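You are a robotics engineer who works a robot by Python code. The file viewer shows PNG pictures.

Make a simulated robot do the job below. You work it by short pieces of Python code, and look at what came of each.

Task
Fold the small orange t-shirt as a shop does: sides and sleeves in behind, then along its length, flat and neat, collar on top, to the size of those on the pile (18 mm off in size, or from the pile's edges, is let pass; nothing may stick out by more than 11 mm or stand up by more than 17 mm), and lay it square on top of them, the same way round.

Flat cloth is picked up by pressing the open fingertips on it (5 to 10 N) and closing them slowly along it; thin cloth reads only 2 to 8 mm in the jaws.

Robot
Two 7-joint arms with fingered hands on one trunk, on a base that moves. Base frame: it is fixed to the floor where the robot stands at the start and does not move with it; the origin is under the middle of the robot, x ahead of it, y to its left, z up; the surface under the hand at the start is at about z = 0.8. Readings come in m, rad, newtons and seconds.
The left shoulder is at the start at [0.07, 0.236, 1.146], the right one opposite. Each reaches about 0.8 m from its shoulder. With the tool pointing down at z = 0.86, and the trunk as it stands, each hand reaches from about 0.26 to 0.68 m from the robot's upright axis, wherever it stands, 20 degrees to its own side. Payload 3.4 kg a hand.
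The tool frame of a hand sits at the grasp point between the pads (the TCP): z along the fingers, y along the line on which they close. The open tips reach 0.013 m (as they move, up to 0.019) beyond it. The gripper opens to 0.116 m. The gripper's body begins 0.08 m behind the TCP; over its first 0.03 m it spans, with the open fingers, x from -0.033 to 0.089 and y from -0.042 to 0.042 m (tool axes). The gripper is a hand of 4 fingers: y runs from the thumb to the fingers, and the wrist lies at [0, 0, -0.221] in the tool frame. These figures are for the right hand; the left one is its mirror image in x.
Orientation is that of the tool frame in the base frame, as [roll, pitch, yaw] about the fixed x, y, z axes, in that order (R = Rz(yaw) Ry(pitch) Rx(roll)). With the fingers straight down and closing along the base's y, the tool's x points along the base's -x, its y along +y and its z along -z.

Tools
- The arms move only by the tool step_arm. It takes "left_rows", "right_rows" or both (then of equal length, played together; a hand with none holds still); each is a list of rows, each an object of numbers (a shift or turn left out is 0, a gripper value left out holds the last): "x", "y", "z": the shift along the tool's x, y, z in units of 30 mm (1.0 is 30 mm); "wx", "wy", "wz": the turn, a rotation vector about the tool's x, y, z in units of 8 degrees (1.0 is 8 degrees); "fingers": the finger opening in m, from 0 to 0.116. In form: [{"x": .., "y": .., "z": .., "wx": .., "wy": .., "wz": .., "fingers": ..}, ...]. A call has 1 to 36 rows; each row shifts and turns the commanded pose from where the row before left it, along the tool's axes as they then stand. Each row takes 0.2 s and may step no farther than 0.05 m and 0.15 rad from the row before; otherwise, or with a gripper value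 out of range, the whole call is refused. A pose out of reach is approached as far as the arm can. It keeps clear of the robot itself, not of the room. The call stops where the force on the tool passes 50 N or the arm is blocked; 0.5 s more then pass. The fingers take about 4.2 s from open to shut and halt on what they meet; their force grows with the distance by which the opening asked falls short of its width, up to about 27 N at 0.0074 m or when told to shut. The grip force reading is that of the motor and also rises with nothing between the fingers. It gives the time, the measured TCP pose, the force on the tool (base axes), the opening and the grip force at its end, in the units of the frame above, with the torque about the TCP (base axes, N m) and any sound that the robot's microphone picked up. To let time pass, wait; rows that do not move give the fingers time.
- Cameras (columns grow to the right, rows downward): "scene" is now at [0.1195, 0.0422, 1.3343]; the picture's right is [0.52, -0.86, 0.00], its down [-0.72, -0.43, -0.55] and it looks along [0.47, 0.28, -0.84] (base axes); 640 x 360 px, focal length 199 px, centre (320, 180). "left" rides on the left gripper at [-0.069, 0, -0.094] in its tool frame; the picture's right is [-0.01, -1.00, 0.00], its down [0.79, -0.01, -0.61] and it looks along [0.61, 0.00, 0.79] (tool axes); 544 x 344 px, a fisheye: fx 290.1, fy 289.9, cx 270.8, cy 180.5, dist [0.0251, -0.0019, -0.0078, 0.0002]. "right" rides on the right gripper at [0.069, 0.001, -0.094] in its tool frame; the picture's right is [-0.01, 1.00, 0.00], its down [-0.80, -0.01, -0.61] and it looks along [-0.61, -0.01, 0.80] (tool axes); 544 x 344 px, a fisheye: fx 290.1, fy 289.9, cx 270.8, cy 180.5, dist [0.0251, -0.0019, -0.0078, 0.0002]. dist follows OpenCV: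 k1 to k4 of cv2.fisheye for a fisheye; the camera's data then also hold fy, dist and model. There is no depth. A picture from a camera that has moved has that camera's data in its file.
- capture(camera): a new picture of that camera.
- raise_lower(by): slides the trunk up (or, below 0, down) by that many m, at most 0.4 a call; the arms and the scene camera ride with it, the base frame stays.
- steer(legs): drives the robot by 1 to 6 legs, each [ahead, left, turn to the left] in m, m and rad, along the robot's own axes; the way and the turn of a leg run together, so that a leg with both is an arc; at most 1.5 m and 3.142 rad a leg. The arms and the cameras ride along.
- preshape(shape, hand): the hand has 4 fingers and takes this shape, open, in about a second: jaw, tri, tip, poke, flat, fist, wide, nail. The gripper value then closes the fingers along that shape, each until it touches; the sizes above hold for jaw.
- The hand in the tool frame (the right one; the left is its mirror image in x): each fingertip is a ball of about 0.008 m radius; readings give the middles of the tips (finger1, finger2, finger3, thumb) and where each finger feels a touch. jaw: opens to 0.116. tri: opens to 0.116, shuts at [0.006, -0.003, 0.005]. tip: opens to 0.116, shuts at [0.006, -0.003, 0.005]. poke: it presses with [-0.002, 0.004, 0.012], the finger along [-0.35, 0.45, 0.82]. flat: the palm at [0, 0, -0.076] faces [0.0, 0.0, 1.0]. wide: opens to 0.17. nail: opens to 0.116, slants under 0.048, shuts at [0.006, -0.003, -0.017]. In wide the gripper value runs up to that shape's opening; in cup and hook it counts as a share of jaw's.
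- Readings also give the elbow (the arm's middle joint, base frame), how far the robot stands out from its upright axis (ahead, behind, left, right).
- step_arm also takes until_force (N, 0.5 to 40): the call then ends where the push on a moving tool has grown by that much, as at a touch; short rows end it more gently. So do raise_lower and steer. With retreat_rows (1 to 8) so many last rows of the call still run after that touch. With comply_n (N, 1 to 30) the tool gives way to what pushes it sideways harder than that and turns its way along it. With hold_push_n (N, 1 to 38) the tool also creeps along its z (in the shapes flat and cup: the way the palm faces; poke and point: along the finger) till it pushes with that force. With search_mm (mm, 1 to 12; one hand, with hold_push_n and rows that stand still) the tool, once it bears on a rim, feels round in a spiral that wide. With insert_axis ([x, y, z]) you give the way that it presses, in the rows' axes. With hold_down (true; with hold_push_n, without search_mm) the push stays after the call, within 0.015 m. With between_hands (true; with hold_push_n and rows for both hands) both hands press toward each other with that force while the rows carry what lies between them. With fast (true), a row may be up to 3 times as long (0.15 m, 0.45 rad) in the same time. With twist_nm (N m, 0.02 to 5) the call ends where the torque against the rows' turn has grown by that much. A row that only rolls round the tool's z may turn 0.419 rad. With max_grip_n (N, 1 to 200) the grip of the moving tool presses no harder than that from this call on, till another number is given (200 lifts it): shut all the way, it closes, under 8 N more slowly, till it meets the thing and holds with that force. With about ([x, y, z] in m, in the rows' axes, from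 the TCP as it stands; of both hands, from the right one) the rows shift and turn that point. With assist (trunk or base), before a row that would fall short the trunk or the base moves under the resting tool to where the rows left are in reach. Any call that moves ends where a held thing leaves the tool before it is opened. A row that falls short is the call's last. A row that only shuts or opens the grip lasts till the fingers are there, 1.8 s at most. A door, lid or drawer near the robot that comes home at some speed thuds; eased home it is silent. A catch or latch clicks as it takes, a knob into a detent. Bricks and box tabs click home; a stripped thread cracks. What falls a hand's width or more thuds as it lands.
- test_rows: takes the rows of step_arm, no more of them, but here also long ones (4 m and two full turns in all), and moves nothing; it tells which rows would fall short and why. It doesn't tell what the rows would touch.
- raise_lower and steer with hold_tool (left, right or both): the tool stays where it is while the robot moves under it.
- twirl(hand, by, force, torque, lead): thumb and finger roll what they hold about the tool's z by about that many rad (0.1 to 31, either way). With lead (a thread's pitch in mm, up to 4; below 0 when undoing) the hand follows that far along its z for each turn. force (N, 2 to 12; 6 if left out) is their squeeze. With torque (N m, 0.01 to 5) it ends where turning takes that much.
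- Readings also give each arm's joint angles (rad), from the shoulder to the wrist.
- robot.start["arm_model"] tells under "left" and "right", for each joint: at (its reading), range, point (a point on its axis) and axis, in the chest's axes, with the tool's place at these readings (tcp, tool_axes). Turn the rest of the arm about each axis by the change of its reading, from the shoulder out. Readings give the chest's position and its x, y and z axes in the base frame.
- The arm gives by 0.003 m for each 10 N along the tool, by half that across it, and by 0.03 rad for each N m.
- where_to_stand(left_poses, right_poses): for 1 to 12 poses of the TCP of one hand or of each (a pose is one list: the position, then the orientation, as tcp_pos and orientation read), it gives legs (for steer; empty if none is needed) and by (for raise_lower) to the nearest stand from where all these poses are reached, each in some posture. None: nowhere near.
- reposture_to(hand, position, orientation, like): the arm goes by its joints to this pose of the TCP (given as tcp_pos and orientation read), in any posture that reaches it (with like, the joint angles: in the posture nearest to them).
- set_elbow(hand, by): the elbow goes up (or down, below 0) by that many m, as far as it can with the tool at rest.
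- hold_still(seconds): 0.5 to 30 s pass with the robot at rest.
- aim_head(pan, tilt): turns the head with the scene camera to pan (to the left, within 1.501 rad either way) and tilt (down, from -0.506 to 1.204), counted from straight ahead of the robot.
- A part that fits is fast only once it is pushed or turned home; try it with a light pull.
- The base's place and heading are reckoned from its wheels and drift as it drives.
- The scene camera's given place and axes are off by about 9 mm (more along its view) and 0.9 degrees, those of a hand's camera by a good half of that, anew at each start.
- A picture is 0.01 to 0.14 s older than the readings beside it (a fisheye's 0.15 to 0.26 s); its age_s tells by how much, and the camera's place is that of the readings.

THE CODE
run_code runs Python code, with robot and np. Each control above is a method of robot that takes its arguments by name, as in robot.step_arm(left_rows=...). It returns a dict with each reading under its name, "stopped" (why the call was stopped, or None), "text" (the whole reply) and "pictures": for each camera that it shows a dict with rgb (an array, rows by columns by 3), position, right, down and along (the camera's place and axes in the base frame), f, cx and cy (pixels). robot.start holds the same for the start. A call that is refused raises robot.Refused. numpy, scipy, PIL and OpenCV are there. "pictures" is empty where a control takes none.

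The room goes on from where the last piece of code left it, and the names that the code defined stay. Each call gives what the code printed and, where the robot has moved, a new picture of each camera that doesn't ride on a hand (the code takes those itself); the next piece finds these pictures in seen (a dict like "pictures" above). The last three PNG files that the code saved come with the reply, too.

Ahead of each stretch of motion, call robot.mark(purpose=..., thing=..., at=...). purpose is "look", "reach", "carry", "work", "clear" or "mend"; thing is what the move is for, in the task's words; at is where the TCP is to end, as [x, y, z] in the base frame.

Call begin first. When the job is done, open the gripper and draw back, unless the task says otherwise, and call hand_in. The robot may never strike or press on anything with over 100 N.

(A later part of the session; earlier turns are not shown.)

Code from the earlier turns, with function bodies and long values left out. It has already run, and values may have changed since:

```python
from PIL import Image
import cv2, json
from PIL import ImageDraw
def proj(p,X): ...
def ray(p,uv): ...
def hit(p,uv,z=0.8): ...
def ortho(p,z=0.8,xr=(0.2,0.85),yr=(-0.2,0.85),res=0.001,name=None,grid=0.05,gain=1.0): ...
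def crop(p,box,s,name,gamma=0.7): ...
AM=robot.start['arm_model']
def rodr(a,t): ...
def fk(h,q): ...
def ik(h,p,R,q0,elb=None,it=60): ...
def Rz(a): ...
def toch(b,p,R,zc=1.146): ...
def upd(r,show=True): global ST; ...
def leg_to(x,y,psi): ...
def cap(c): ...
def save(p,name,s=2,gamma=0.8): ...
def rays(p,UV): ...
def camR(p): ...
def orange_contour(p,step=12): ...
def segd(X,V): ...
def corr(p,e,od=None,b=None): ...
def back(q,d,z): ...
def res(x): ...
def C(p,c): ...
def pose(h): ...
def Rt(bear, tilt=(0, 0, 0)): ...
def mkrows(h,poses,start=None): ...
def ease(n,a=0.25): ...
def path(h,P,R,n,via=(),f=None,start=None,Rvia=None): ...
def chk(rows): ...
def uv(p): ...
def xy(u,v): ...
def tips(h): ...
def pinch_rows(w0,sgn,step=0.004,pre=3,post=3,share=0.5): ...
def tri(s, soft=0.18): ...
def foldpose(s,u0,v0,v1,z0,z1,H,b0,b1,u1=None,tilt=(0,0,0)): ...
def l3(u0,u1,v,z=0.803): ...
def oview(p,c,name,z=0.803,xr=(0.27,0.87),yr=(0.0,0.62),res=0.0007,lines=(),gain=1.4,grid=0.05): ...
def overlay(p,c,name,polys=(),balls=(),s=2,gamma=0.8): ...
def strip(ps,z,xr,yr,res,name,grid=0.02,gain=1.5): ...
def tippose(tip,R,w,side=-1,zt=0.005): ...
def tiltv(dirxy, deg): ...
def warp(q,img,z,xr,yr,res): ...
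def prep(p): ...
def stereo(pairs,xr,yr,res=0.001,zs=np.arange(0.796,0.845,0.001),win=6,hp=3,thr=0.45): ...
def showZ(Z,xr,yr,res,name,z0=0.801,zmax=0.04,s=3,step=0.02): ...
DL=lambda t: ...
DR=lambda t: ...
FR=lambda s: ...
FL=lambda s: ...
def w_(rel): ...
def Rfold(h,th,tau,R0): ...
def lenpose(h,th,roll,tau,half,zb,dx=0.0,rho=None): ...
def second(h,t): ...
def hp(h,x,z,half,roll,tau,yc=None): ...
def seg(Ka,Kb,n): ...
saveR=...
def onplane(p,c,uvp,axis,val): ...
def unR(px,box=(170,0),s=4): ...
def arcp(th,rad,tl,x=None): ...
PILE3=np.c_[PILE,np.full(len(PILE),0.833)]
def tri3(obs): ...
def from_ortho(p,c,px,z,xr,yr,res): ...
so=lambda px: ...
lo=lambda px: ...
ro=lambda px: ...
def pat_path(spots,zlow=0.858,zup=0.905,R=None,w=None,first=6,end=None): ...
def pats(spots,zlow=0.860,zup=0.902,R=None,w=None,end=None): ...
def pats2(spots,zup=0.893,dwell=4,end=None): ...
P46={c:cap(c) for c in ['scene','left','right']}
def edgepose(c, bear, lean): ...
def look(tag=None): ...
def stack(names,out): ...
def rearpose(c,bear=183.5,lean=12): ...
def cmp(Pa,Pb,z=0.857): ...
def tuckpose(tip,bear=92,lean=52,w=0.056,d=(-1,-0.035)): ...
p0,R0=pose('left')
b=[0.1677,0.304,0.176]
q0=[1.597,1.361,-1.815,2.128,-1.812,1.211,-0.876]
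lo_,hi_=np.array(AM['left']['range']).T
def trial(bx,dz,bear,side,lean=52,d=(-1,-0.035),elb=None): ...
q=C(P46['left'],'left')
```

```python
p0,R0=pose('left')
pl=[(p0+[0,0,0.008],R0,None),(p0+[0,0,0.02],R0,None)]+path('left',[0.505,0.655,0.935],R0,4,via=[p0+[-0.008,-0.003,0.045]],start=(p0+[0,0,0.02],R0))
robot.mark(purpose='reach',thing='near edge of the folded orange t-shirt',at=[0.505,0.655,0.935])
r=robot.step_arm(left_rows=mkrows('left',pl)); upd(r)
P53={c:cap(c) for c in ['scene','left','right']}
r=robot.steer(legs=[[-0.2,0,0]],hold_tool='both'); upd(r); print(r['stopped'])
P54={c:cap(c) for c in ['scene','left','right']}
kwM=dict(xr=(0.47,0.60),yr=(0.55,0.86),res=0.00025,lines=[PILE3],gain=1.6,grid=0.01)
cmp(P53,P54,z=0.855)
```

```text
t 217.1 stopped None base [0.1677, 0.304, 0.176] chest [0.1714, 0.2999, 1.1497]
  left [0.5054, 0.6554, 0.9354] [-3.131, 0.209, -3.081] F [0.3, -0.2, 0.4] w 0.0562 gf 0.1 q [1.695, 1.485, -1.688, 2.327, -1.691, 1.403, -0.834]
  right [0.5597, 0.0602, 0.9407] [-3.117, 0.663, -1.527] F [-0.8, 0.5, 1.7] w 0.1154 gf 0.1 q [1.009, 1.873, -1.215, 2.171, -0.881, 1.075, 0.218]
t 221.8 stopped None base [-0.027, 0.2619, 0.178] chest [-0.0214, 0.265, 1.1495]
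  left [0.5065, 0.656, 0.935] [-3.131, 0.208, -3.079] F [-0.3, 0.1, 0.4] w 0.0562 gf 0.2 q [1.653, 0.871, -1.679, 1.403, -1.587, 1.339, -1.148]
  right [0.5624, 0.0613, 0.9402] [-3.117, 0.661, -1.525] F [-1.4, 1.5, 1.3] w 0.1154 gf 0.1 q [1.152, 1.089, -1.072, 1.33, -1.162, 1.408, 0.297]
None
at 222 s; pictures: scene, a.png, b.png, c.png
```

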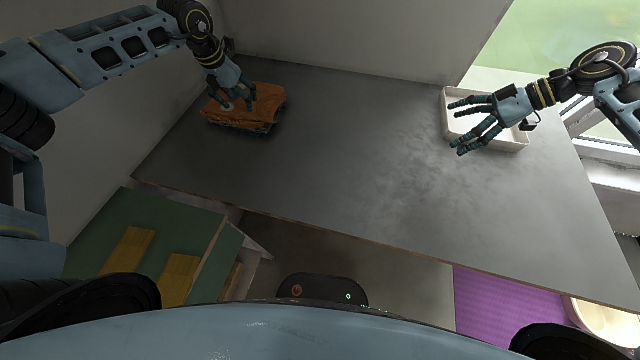

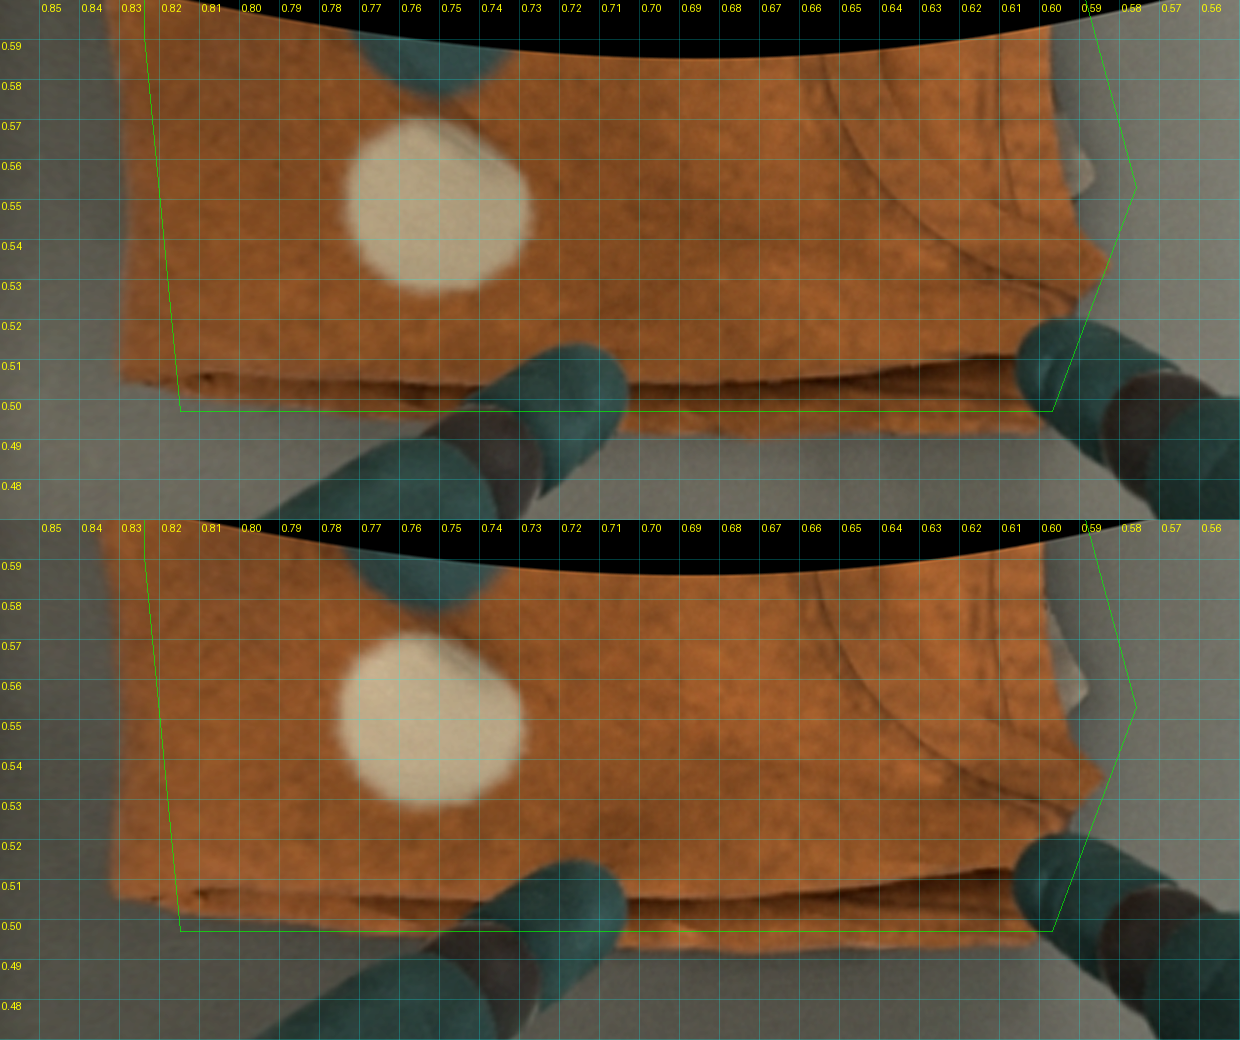

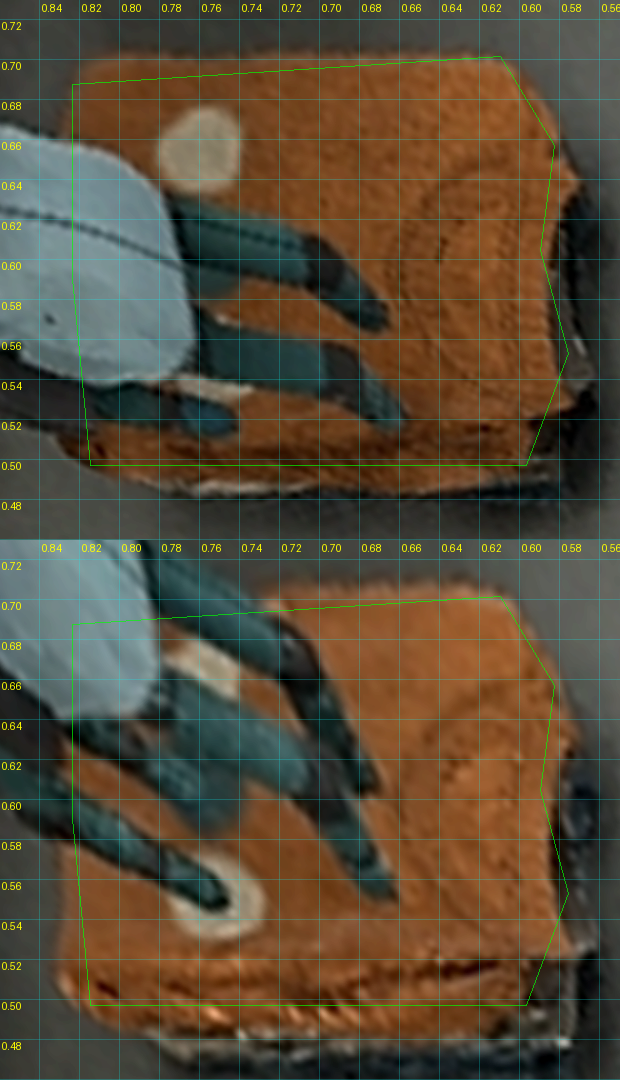

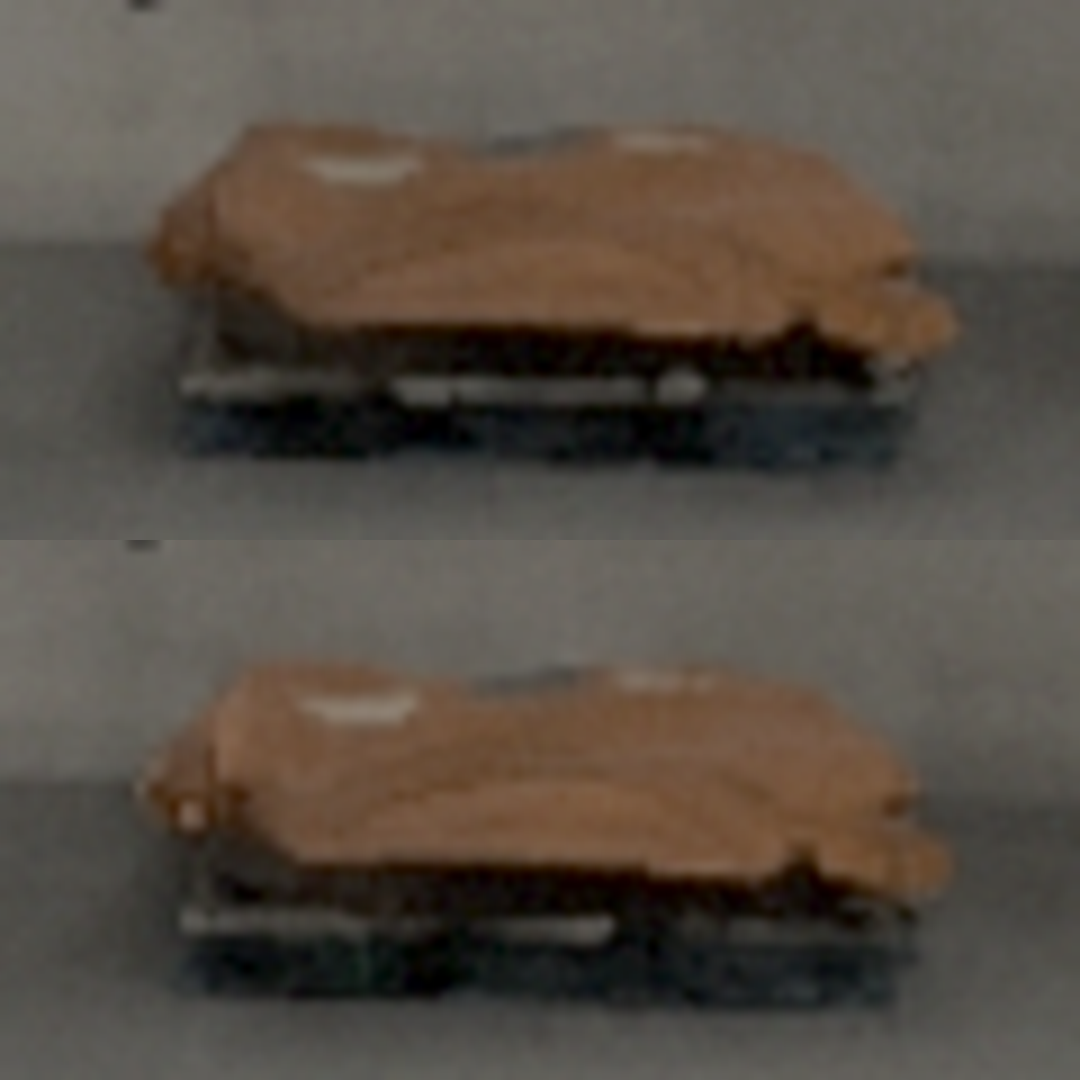

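```python
RT=Rt(95.7,tiltv((-1,-0.1),52)); W=0.056
a=tippose([0.484,0.647,0.873],RT,W)
pl=path('left',a,RT,18,via=[[0.497,0.65,0.925]])
rows=mkrows('left',pl); print(chk(rows))
lowest=min(min((P+Q@np.array([sx,sy,0.005]))[2] for sx in(-.019,.019) for sy in(-.036,.036)) for P,Q,_ in pl); print(lowest)
t=robot.test_rows(left_rows=mkrows('left',pl+[(tippose([0.496,0.647,0.851],RT,W),RT,None),(tippose([0.53,0.649,0.85],RT,W),RT,None)]))['text']; print(t)
if t.startswith('every') and chk(rows)[1]<0.149:
    robot.mark(purpose='reach',thing='near edge of the folded orange t-shirt',at=a.round(3).tolist())
    r=robot.step_arm(left_rows=rows); upd(r); print(r['stopped'],tips('left'))
    P55={c:cap(c) for c in ['scene','left','right']}
    def lv(P,name):
        im=np.clip(P['left']['rgb']*1.3,0,255).astype(np.uint8)
        Image.fromarray(im).resize((1088,688),Image.BICUBIC).rotate(90,expand=True).save(name)
    lv(P55,'a.png'); saveR(P55['right'],'c.png',(215,105,355,175),8)
```

```text
(np.float64(0.0029199728617623467), np.float64(0.11974468137650285))
0.8729972318621115
every row is in reach
left fingertips at the last pose, as now bent (base frame): [[0.576, 0.635, 0.907], [0.572, 0.673, 0.907], [0.527, 0.668, 0.851], [0.531, 0.63, 0.85]]
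t 225.7 stopped None base [-0.0269, 0.2619, 0.178] chest [-0.0222, 0.2649, 1.1494]
  left [0.5016, 0.6485, 0.9052] [2.237, -0.003, 1.67] F [0.5, -1.3, 1.4] w 0.0562 gf 0.0 q [1.616, 1.215, -1.965, 1.995, -2.628, 0.712, -1.862]
  right [0.562, 0.0613, 0.9405] [-3.115, 0.663, -1.525] F [-1.1, 0.9, 1.7] w 0.1154 gf 0.0 q [1.152, 1.087, -1.072, 1.328, -1.162, 1.408, 0.295]
None [[0.5298 0.632  0.9297]
 [0.5255 0.6703 0.9304]
 [0.4809 0.666  0.874 ]
 [0.4845 0.6273 0.873 ]]
at 226 s; pictures: scene, a.png, c.png
```

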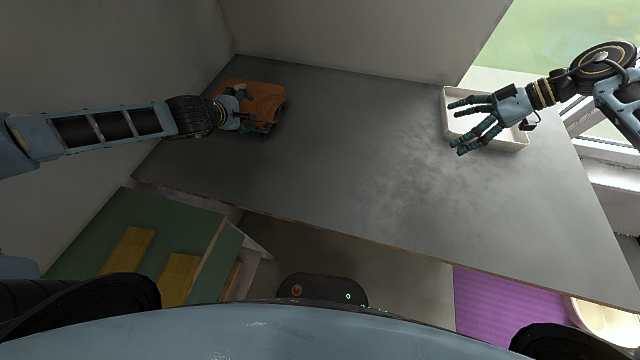

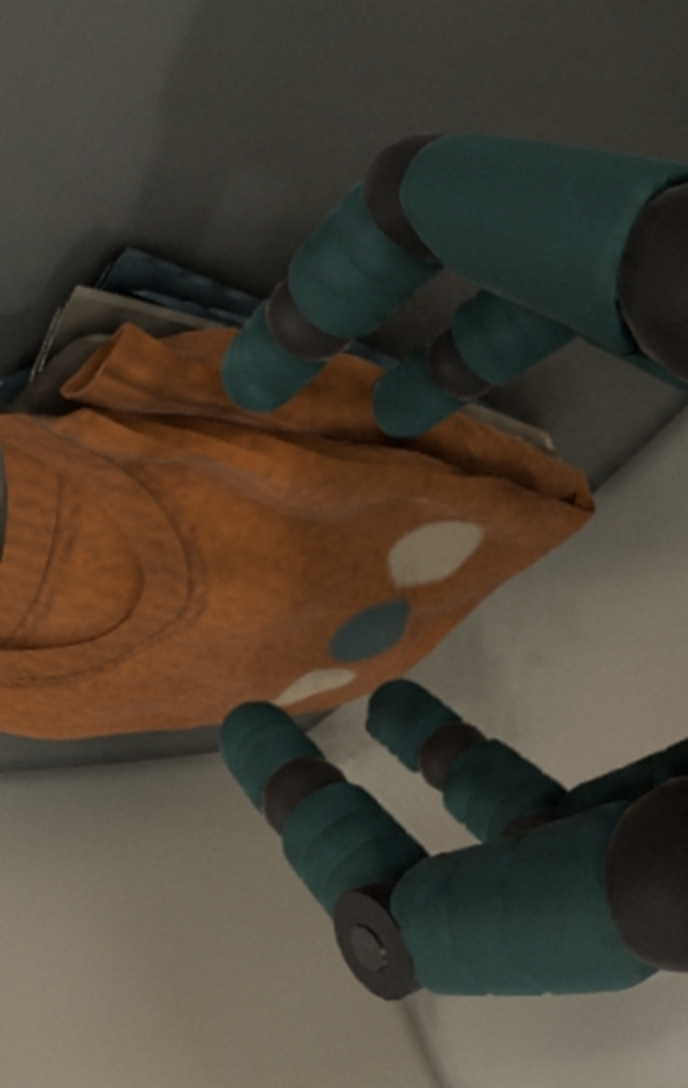

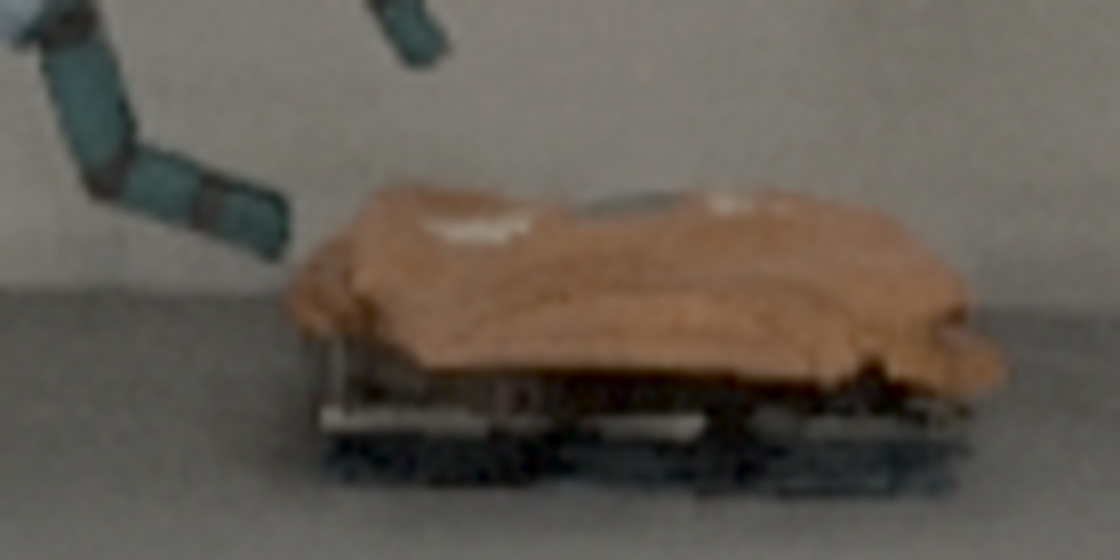

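```python
def vview(p,cam,name,at=(0.51,0.65,0.855),f=900,size=(1100,700),gain=1.4,pts=()):
    q=C(p,cam); o=q['position']; a=np.array(at)-o; a/=np.linalg.norm(a); r_=np.cross(a,[0,0,1.0]); r_/=np.linalg.norm(r_); d=np.cross(a,r_)
    u,v=np.meshgrid(np.arange(size[0])-size[0]/2,np.arange(size[1])-size[1]/2)
    X=o+0.2*(a+u[...,None]/f*r_+v[...,None]/f*d)
    px=proj(q,X.reshape(-1,3)).reshape(size[1],size[0],2).astype(np.float32)
    im=cv2.remap(p['rgb'],px[...,0],px[...,1],cv2.INTER_CUBIC)
    I=Image.fromarray(np.clip(im*gain,0,255).astype(np.uint8)); D=ImageDraw.Draw(I)
    for P in pts:
        w=np.array(P)-o; x,y=size[0]/2+f*(w@r_)/(w@a),size[1]/2+f*(w@d)/(w@a); D.ellipse([x-2,y-2,x+2,y+2],fill=(0,255,0))
    I.save(name)
    return lambda x,y:proj(q,(o+0.2*(a+(x-size[0]/2)/f*r_+(y-size[1]/2)/f*d))[None])[0]
inv55=vview(P55['left'],'left','a.png',gain=1.6)
Image.fromarray(np.clip(P54['left']['rgb']*1.5,0,255).astype(np.uint8)).resize((1088,688),Image.BICUBIC).save('b.png')
Z,S=stereo([(P54['left'],'left'),(P55['left'],'left')],(0.47,0.60),(0.57,0.85),zs=np.arange(0.835,0.88,0.001),win=4,thr=0.35)
showZ(Z,(0.47,0.60),(0.57,0.85),0.001,'c.png',z0=0.833,zmax=0.045,s=4,step=0.01)
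```

```text
at 226 s; pictures: a.png, b.png, c.png
```

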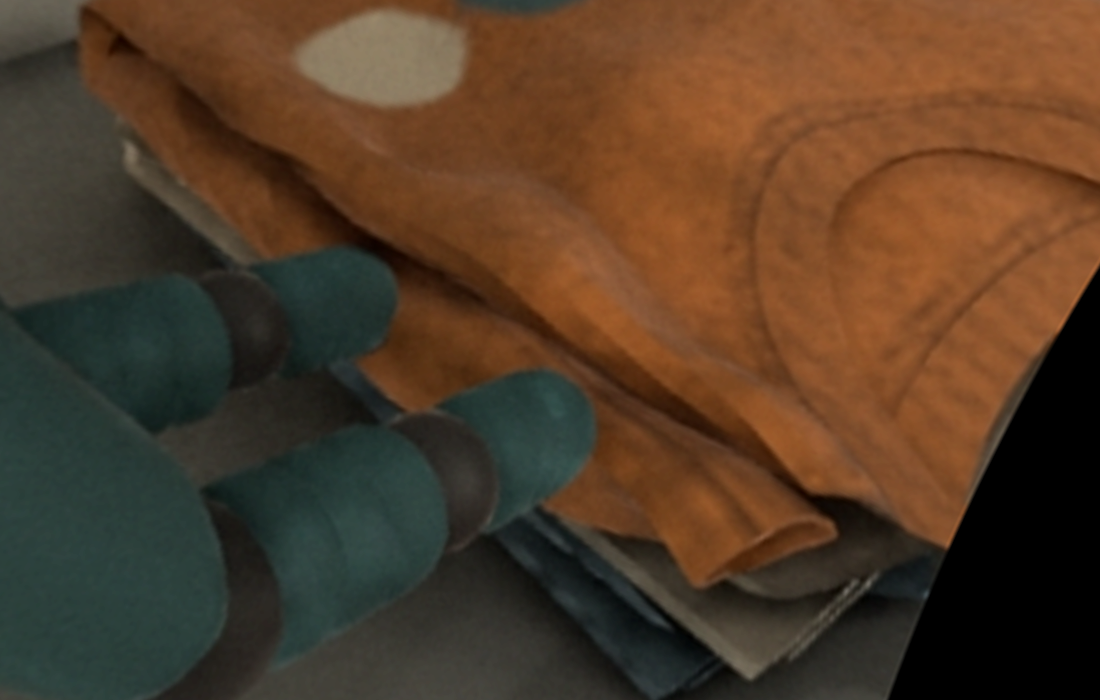

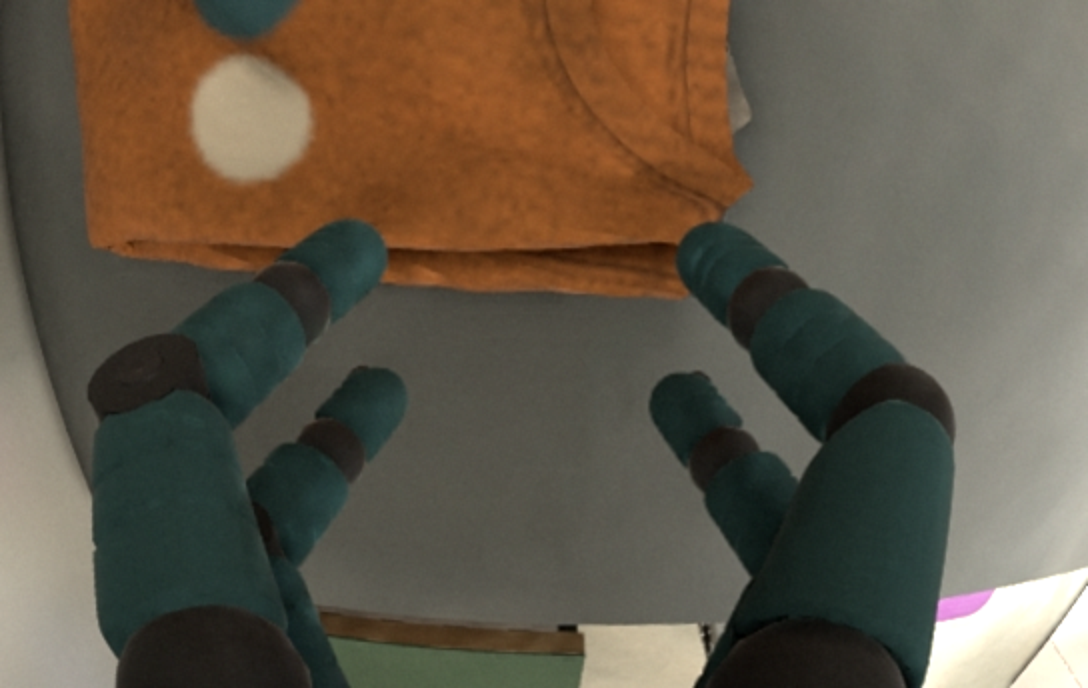

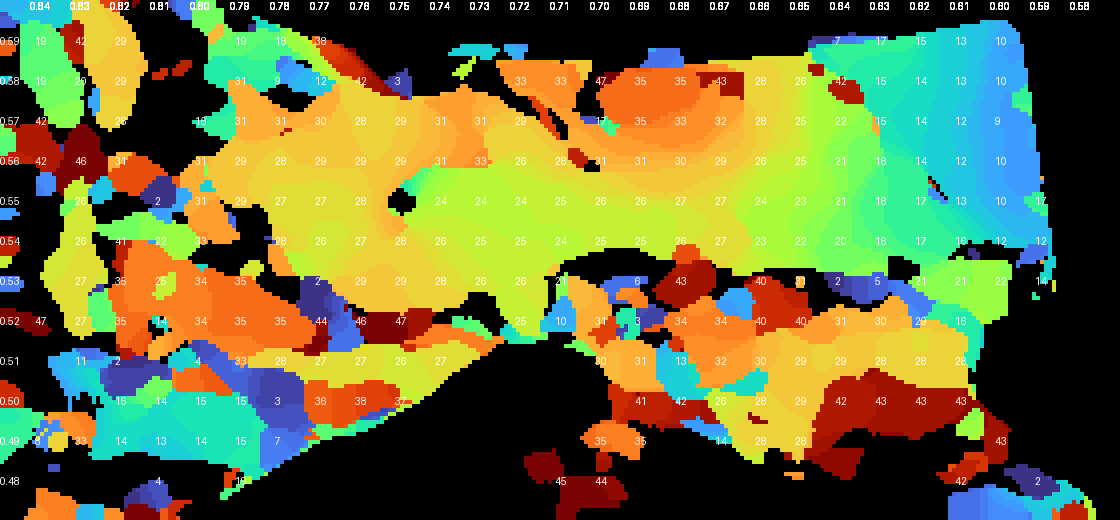

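```python
q=C(P55['left'],'left'); o=q['position']; print(o.round(3))
def curtain(px,fx):
    d=ray(q,inv55(*px)); ts=np.linspace(0.05,0.35,3000); X=o+ts[:,None]*d
    e=np.abs(X[:,0]-fx(X[:,1],X[:,2])); return X[e.argmin()].round(4)
ftop=lambda y,z:np.interp(y,[0.61,0.63,0.65,0.67,0.70,0.75,0.81],[0.513,0.511,0.508,0.5055,0.505,0.505,0.507])+0.26*(z-0.855)
flow=lambda y,z:np.interp(y,[0.60,0.65,0.68,0.72,0.76,0.81],[0.494,0.493,0.492,0.494,0.496,0.501])+0.34*(z-0.855)
print('top half underside'); [print(curtain(p,lambda y,z:ftop(y,z)+0.002)) for p in [(250,145),(400,250),(520,305),(620,378),(740,435),(805,492)]]
print('top half ridge'); [print(curtain(p,lambda y,z:ftop(y,z)+0.012)) for p in [(370,145),(520,180),(640,285),(760,380),(850,470)]]
print('strip crest if x=0.503'); [print(curtain(p,lambda y,z:0.503+0*y)) for p in [(480,312),(560,355),(660,415),(760,470),(830,515)]]
print('strip outer'); [print(curtain(p,flow)) for p in [(200,205),(400,405),(560,520),(700,585)]]
print(tri3([(P55['left'],'left',inv55(700,585)),(P54['left'],'left',np.array([687,298])/2)]))
print('collar tip',tri3([(P55['left'],'left',inv55(947,548)),(P54['left'],'left',np.array([752,185])/2)]))
for nm,px,z in [('beige corner',(752,680),0.825),('blue corner',(655,698),0.805),('beige fold corner',(125,150),0.825)]:
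    d=ray(q,inv55(*px)); print(nm,[(o+d*(zz-o[2])/d[2]).round(3).tolist() for zz in (z-0.005,z,z+0.005)])
```

```text
[0.434 0.572 0.959]
top half underside
[0.5074 0.7408 0.8565]
[0.5077 0.6878 0.8567]
[0.5104 0.6576 0.8601]
[0.5124 0.6364 0.8565]
[0.5153 0.615  0.8579]
[0.5151 0.603  0.8555]
top half ridge
[0.5193 0.7116 0.864 ]
[0.5223 0.67   0.8735]
[0.5237 0.643  0.8653]
[0.5252 0.619  0.8595]
[0.5247 0.6012 0.8538]
strip crest if x=0.503
[0.503  0.6592 0.862 ]
[0.503  0.6406 0.865 ]
[0.503  0.6211 0.867 ]
[0.503  0.6047 0.8695]
[0.503  0.5946 0.8699]
strip outer
[0.4927 0.7402 0.8482]
[0.4891 0.6656 0.8452]
[0.4908 0.6282 0.8473]
[0.4935 0.6045 0.8538]
(array([0.4934, 0.6024, 0.8558]), [np.float64(1.8), np.float64(1.8)])
collar tip (array([0.5329, 0.583 , 0.844 ]), [np.float64(3.2), np.float64(3.2)])
beige corner [[0.505, 0.598, 0.82], [0.502, 0.597, 0.825], [0.5, 0.596, 0.83]]
blue corner [[0.5, 0.612, 0.8], [0.498, 0.611, 0.805], [0.496, 0.61, 0.81]]
beige fold corner [[0.506, 0.824, 0.82], [0.503, 0.815, 0.825], [0.501, 0.806, 0.83]]
at 226 s; pictures: none, as the robot has not moved
```

```python
def tipmove(pts,R=None,w=None,hold=0):
    R=RT if R is None else R; w=W if w is None else w
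    pl=[(tippose(p,R,w),R,None) for p in pts]; return pl+[pl[-1]]*hold
pl=tipmove([[0.490,0.647,0.871],[0.495,0.647,0.866],[0.498,0.647,0.861],[0.4995,0.647,0.856],[0.501,0.647,0.851]])
robot.mark(purpose='work',thing='near edge of the folded orange t-shirt',at=pl[-1][0].round(3).tolist())
r=robot.step_arm(left_rows=mkrows('left',pl),until_force=5); upd(r); print(r['stopped'],tips('left'))
def look2():
    P={c:cap(c) for c in ['scene','left','right']}
    vview(P['left'],'left','a.png',gain=1.6); saveR(P['right'],'c.png',(215,105,355,175),8); return P
P56=look2()
```

```text
t 227.4 stopped None base [-0.0269, 0.2619, 0.178] chest [-0.023, 0.2645, 1.1495]
  left [0.519, 0.6486, 0.8836] [2.229, 0.005, 1.67] F [-0.7, -1.8, 5.2] w 0.055 gf 0.0 q [1.546, 1.14, -1.953, 1.892, -2.695, 0.66, -1.796]
  right [0.5614, 0.0609, 0.9407] [-3.115, 0.663, -1.525] F [-1.3, 1.0, 1.8] w 0.1154 gf 0.0 q [1.152, 1.087, -1.073, 1.328, -1.162, 1.408, 0.295]
None [[0.547  0.6323 0.9085]
 [0.5427 0.6706 0.9088]
 [0.4992 0.6662 0.8531]
 [0.5032 0.6282 0.8521]]
at 227 s; pictures: scene, a.png, c.png
```

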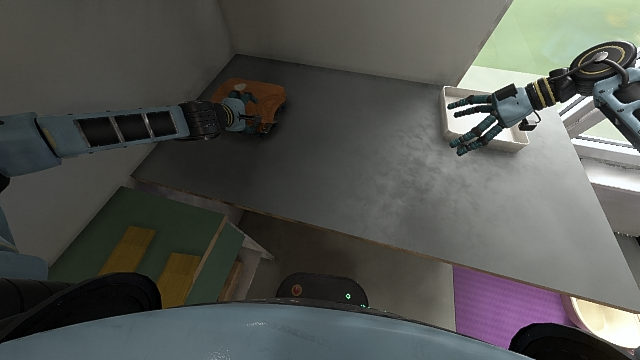

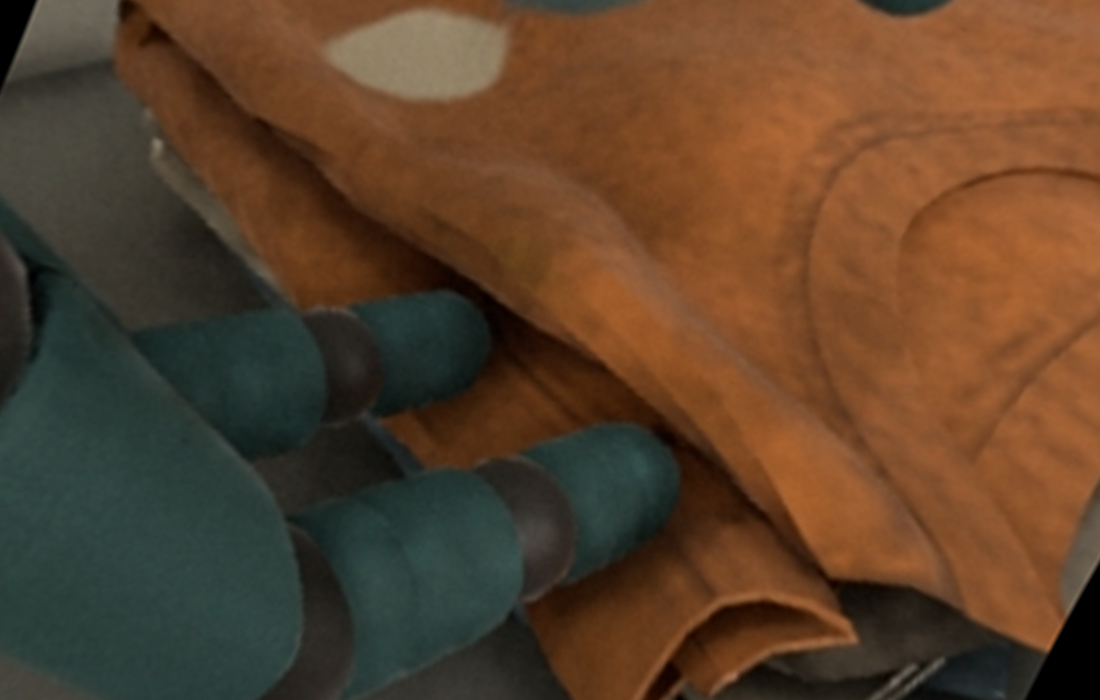

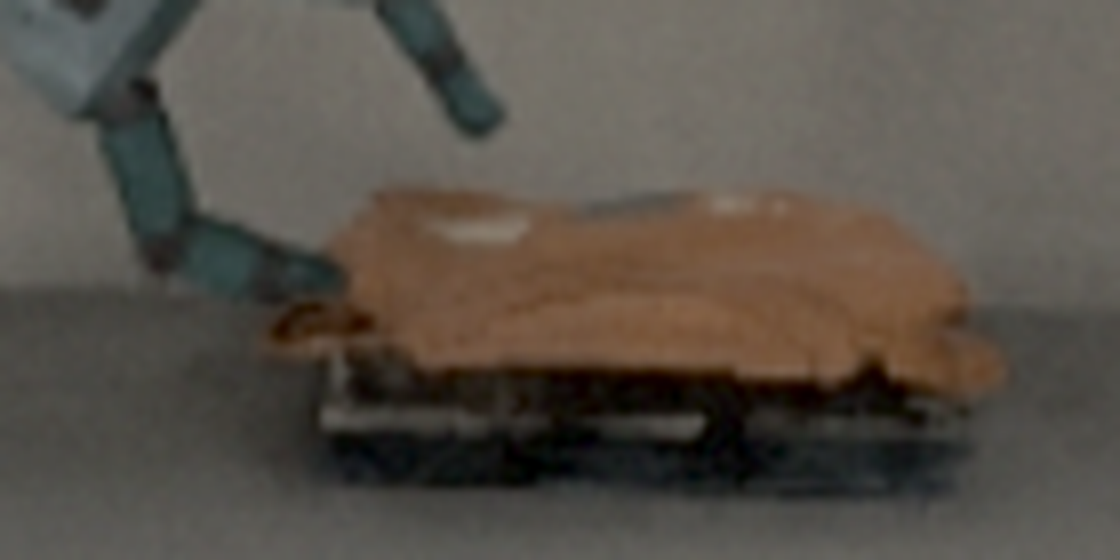

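```python
vview(P56['left'],'left','a.png',at=(0.505,0.605,0.848),f=1500,gain=2.2)
vview(P55['left'],'left','b.png',at=(0.51,0.605,0.848),f=1700,gain=2.2)
print(r['text'][:900])
```

```text
clock: 227.4
left_tcp_pos: [0.519, 0.6486, 0.8836]
left_orientation: [2.229, 0.005, 1.67]
left_wrist_force: [-0.7, -1.8, 5.2]
left_ft_torque: [0.06, 0.38, 0.18]
left_grip_width: 0.055
left_gripper_force: 0.0
left_shape: jaw
left_fingertips: [[-0.0191, 0.0357, 0.0056], [0.0194, 0.0358, 0.0049], [0.0196, -0.035, 0.0044], [-0.0186, -0.0358, 0.0053]]
left_joint angles: [1.546, 1.14, -1.953, 1.892, -2.695, 0.66, -1.796]
left_elbow: [0.0949, 0.768, 1.136]
right_tcp_pos: [0.5614, 0.0609, 0.9407]
right_orientation: [-3.115, 0.663, -1.525]
right_wrist_force: [-1.3, 1.0, 1.8]
right_ft_torque: [-0.28, -0.17, -0.11]
right_grip_width: 0.1154
right_gripper_force: 0.0
right_shape: jaw
right_fingertips: [[0.019, 0.0657, 0.0049], [-0.0195, 0.0659, 0.0035], [-0.0188, -0.065, 0.0052], [0.0179, -0.0654, 0.0046]]
right_joint angles: [1.152, 1.087, -1.073, 1.328, -1.162, 1.408, 0.295]
right_elbow: [0.266, -0.
at 227 s; pictures: a.png, b.png
```

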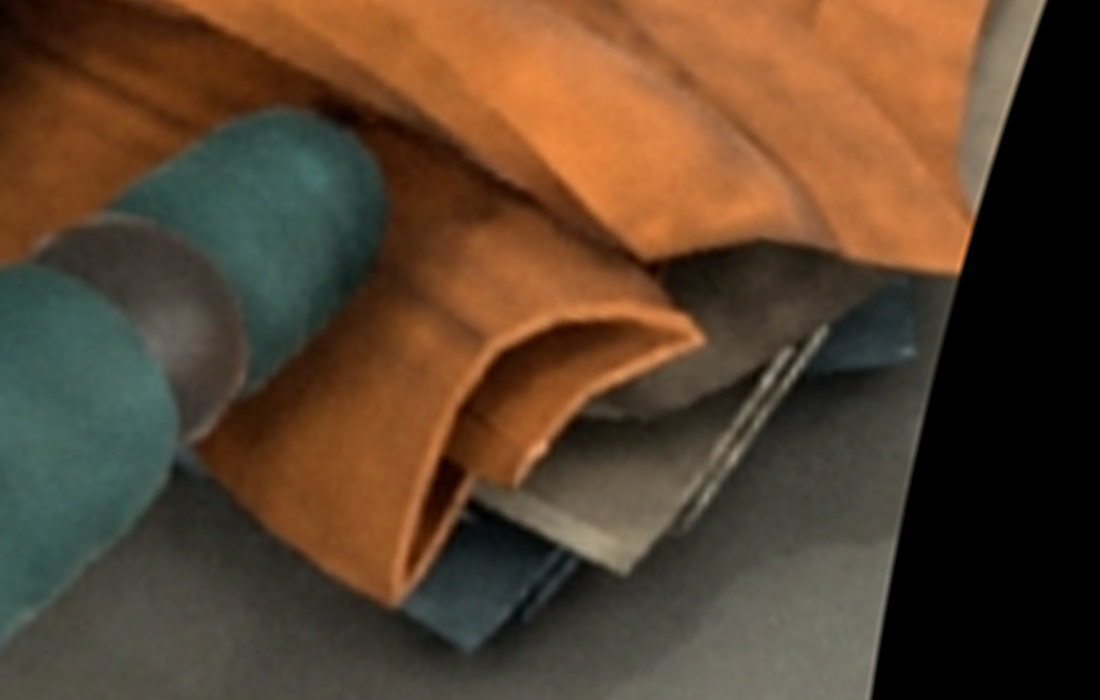

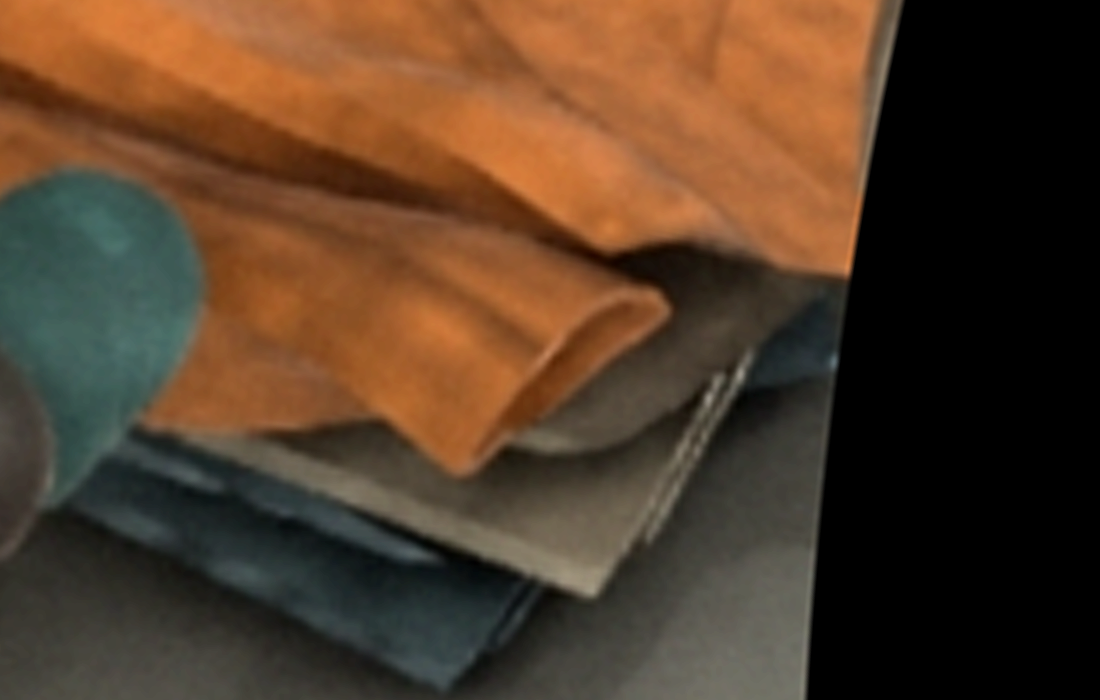

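```python
pl=tipmove([[0.503,0.647,0.8528],[0.507,0.6474,0.853],[0.511,0.6478,0.853],[0.515,0.6482,0.853],[0.519,0.6486,0.853]])
robot.mark(purpose='work',thing='side flap of the folded orange t-shirt',at=pl[-1][0].round(3).tolist())
r=robot.step_arm(left_rows=mkrows('left',pl),until_force=6); upd(r); print(r['stopped'],tips('left'))
def look2():
    P={c:cap(c) for c in ['scene','left','right']}
    vview(P['left'],'left','a.png',at=(0.515,0.635,0.85),f=750,size=(1100,760),gain=1.7); saveR(P['right'],'c.png',(215,105,355,175),8); return P
P57=look2()
```

```text
t 229.0 stopped None base [-0.0269, 0.2619, 0.178] chest [-0.0232, 0.2644, 1.1495]
  left [0.5365, 0.6504, 0.8842] [2.239, -0.002, 1.67] F [-2.1, -1.9, 6.0] w 0.056 gf 0.1 q [1.559, 1.082, -1.953, 1.813, -2.628, 0.644, -1.84]
  right [0.5614, 0.0609, 0.9407] [-3.115, 0.663, -1.524] F [-1.3, 0.9, 1.5] w 0.1154 gf 0.0 q [1.152, 1.086, -1.073, 1.326, -1.162, 1.408, 0.295]
None [[0.5648 0.634  0.9087]
 [0.5605 0.6722 0.9093]
 [0.5161 0.6678 0.853 ]
 [0.519  0.6288 0.8537]]
at 229 s; pictures: scene, a.png, c.png
```

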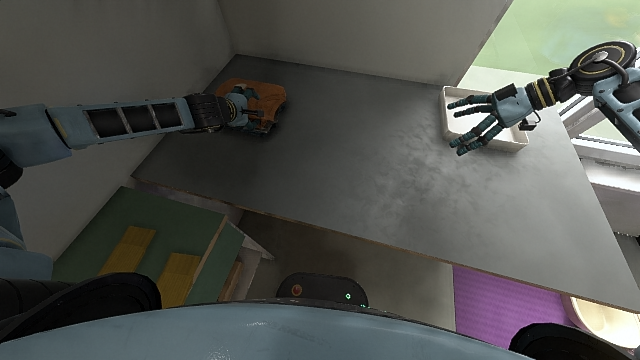

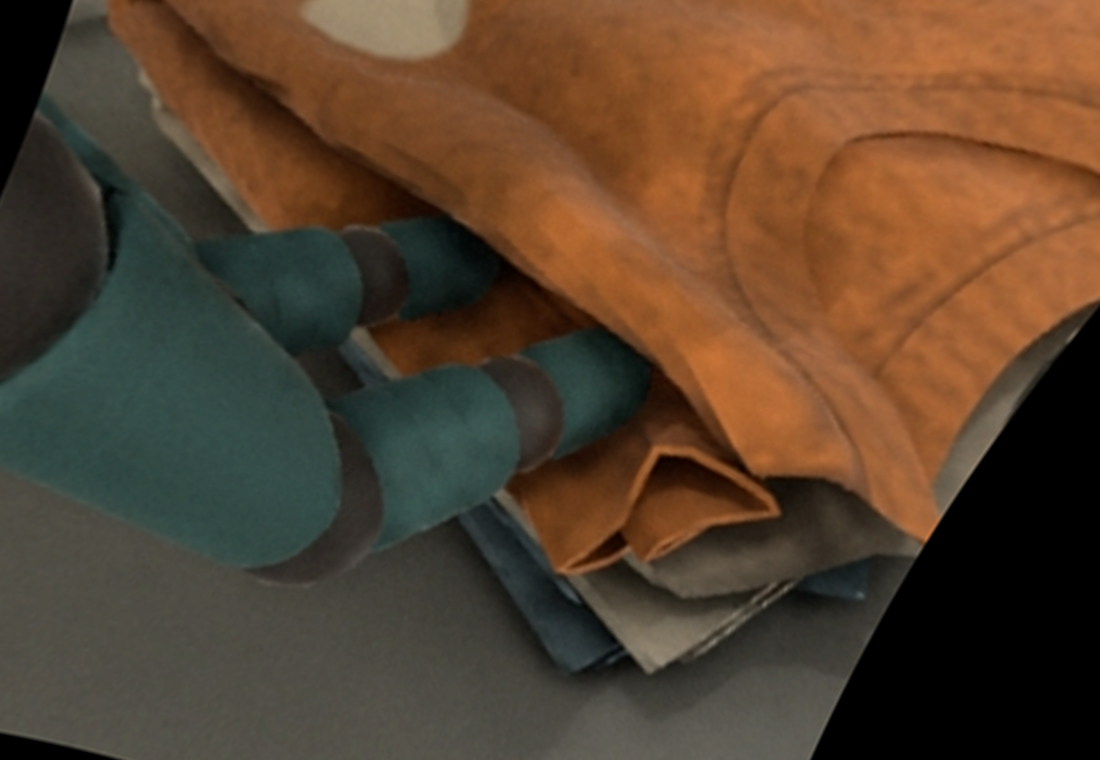

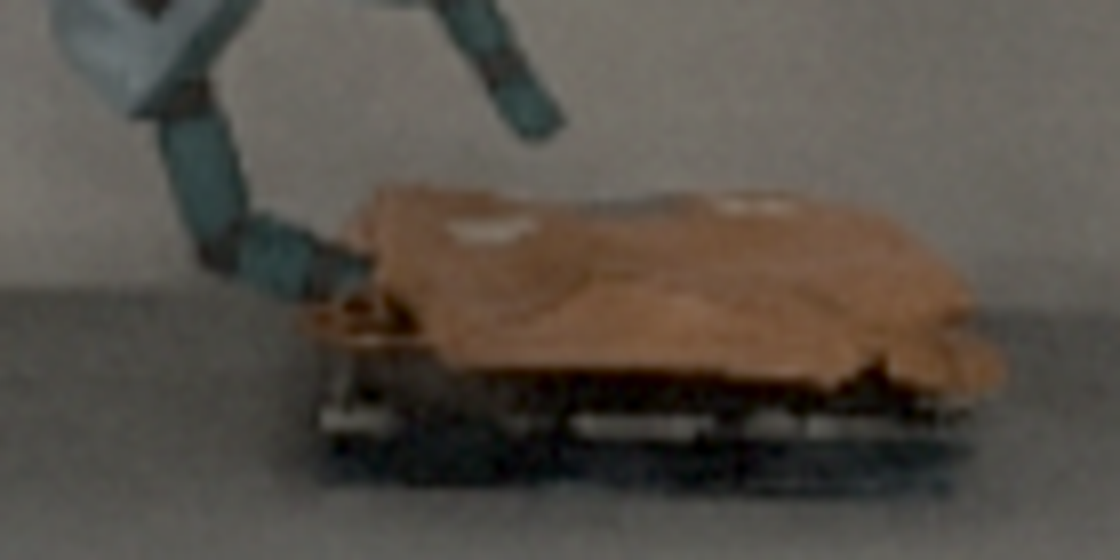

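```python
pl=tipmove([[0.521,0.6488,0.8545],[0.524,0.649,0.8548],[0.527,0.6493,0.855],[0.530,0.6496,0.855]])
robot.mark(purpose='work',thing='side flap of the folded orange t-shirt',at=pl[-1][0].round(3).tolist())
r=robot.step_arm(left_rows=mkrows('left',pl),until_force=6); upd(r); print(r['stopped'],tips('left'))
P58=look2()
```

```text
t 230.4 stopped None base [-0.0269, 0.2619, 0.178] chest [-0.0222, 0.2649, 1.1495]
  left [0.5494, 0.6518, 0.8853] [2.234, -0.002, 1.67] F [-0.5, -1.5, 2.5] w 0.056 gf 0.1 q [1.559, 1.047, -1.946, 1.765, -2.611, 0.63, -1.85]
  right [0.5619, 0.0612, 0.9405] [-3.115, 0.661, -1.525] F [-1.5, 0.9, 1.5] w 0.1154 gf 0.1 q [1.152, 1.087, -1.072, 1.328, -1.162, 1.408, 0.297]
None [[0.5776 0.6354 0.9099]
 [0.5733 0.6736 0.9105]
 [0.5277 0.6687 0.854 ]
 [0.532  0.6302 0.8547]]
at 230 s; pictures: scene, a.png, c.png
```

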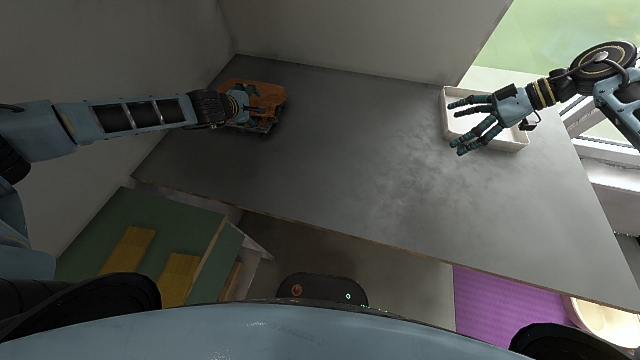

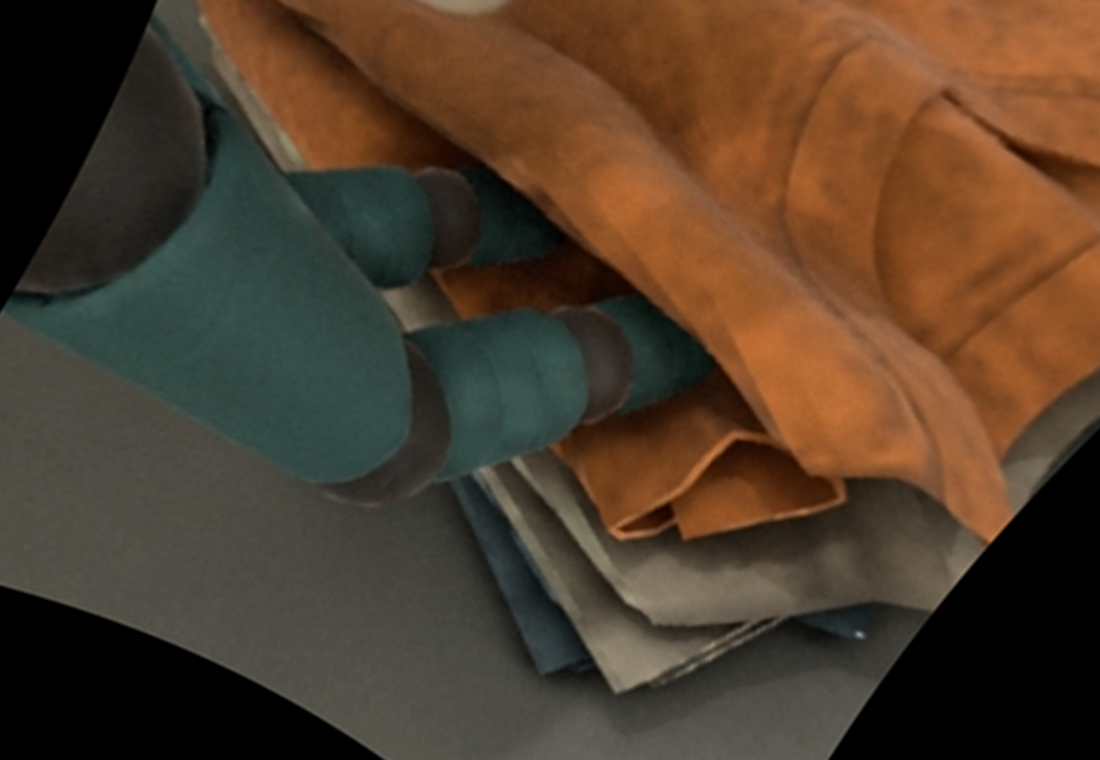

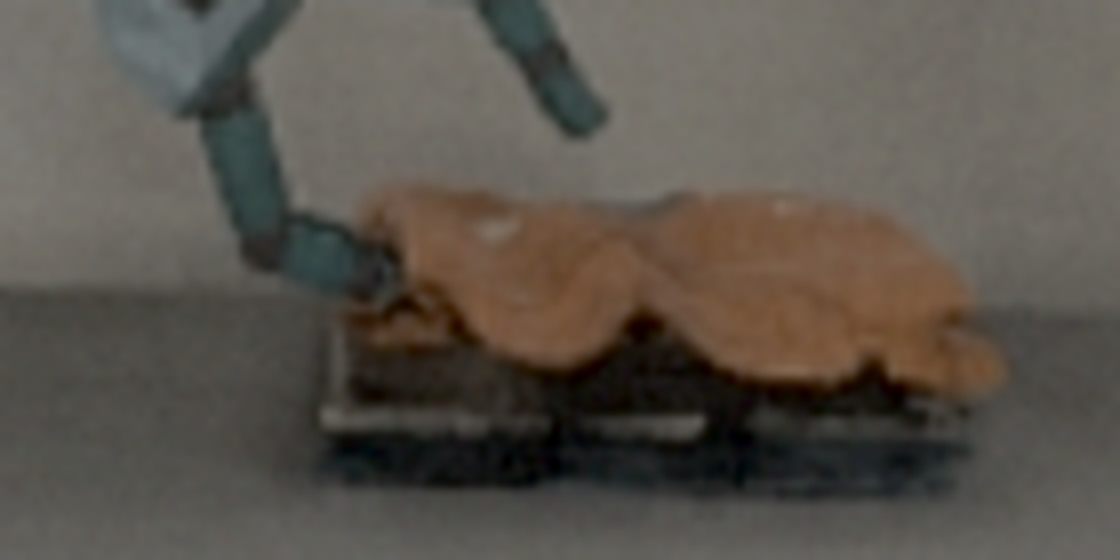

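```python
def RL(lean): return Rt(95.7,tiltv((-1,-0.1),lean))
pl=[]; n=12
for k in range(1,n+1):
    t=k/n; w=max(0.0,0.056*(1-t)); R=RL(52-6*t)
    tip=np.array([0.530-0.002*t,0.6496,0.8555+0.0115*min(1,t*1.3)])
    pl.append((tippose(tip,R,w),R,w))
pl+=[(pl[-1][0],pl[-1][1],0.0)]*2
robot.mark(purpose='reach',thing='edge of the top half of the orange t-shirt',at=pl[-1][0].round(3).tolist())
r=robot.step_arm(left_rows=mkrows('left',pl),max_grip_n=10); upd(r); print(r['stopped'],tips('left'))
P59=look2()
```

```text
t 233.7 stopped None base [-0.0269, 0.2619, 0.178] chest [-0.022, 0.265, 1.1495]
  left [0.5302, 0.6499, 0.8759] [2.335, 0.005, 1.67] F [0.7, -1.2, 1.8] w 0.011 gf 9.9 q [1.606, 1.066, -1.983, 1.796, -2.436, 0.667, -1.972]
  right [0.562, 0.0612, 0.9405] [-3.115, 0.661, -1.525] F [-1.1, 0.9, 1.5] w 0.1154 gf 0.1 q [1.15, 1.089, -1.072, 1.33, -1.162, 1.408, 0.297]
None [[0.5384 0.6313 0.8799]
 [0.536  0.6689 0.8803]
 [0.5236 0.6689 0.8667]
 [0.527  0.6301 0.8656]]
at 234 s; pictures: scene, a.png, c.png
```

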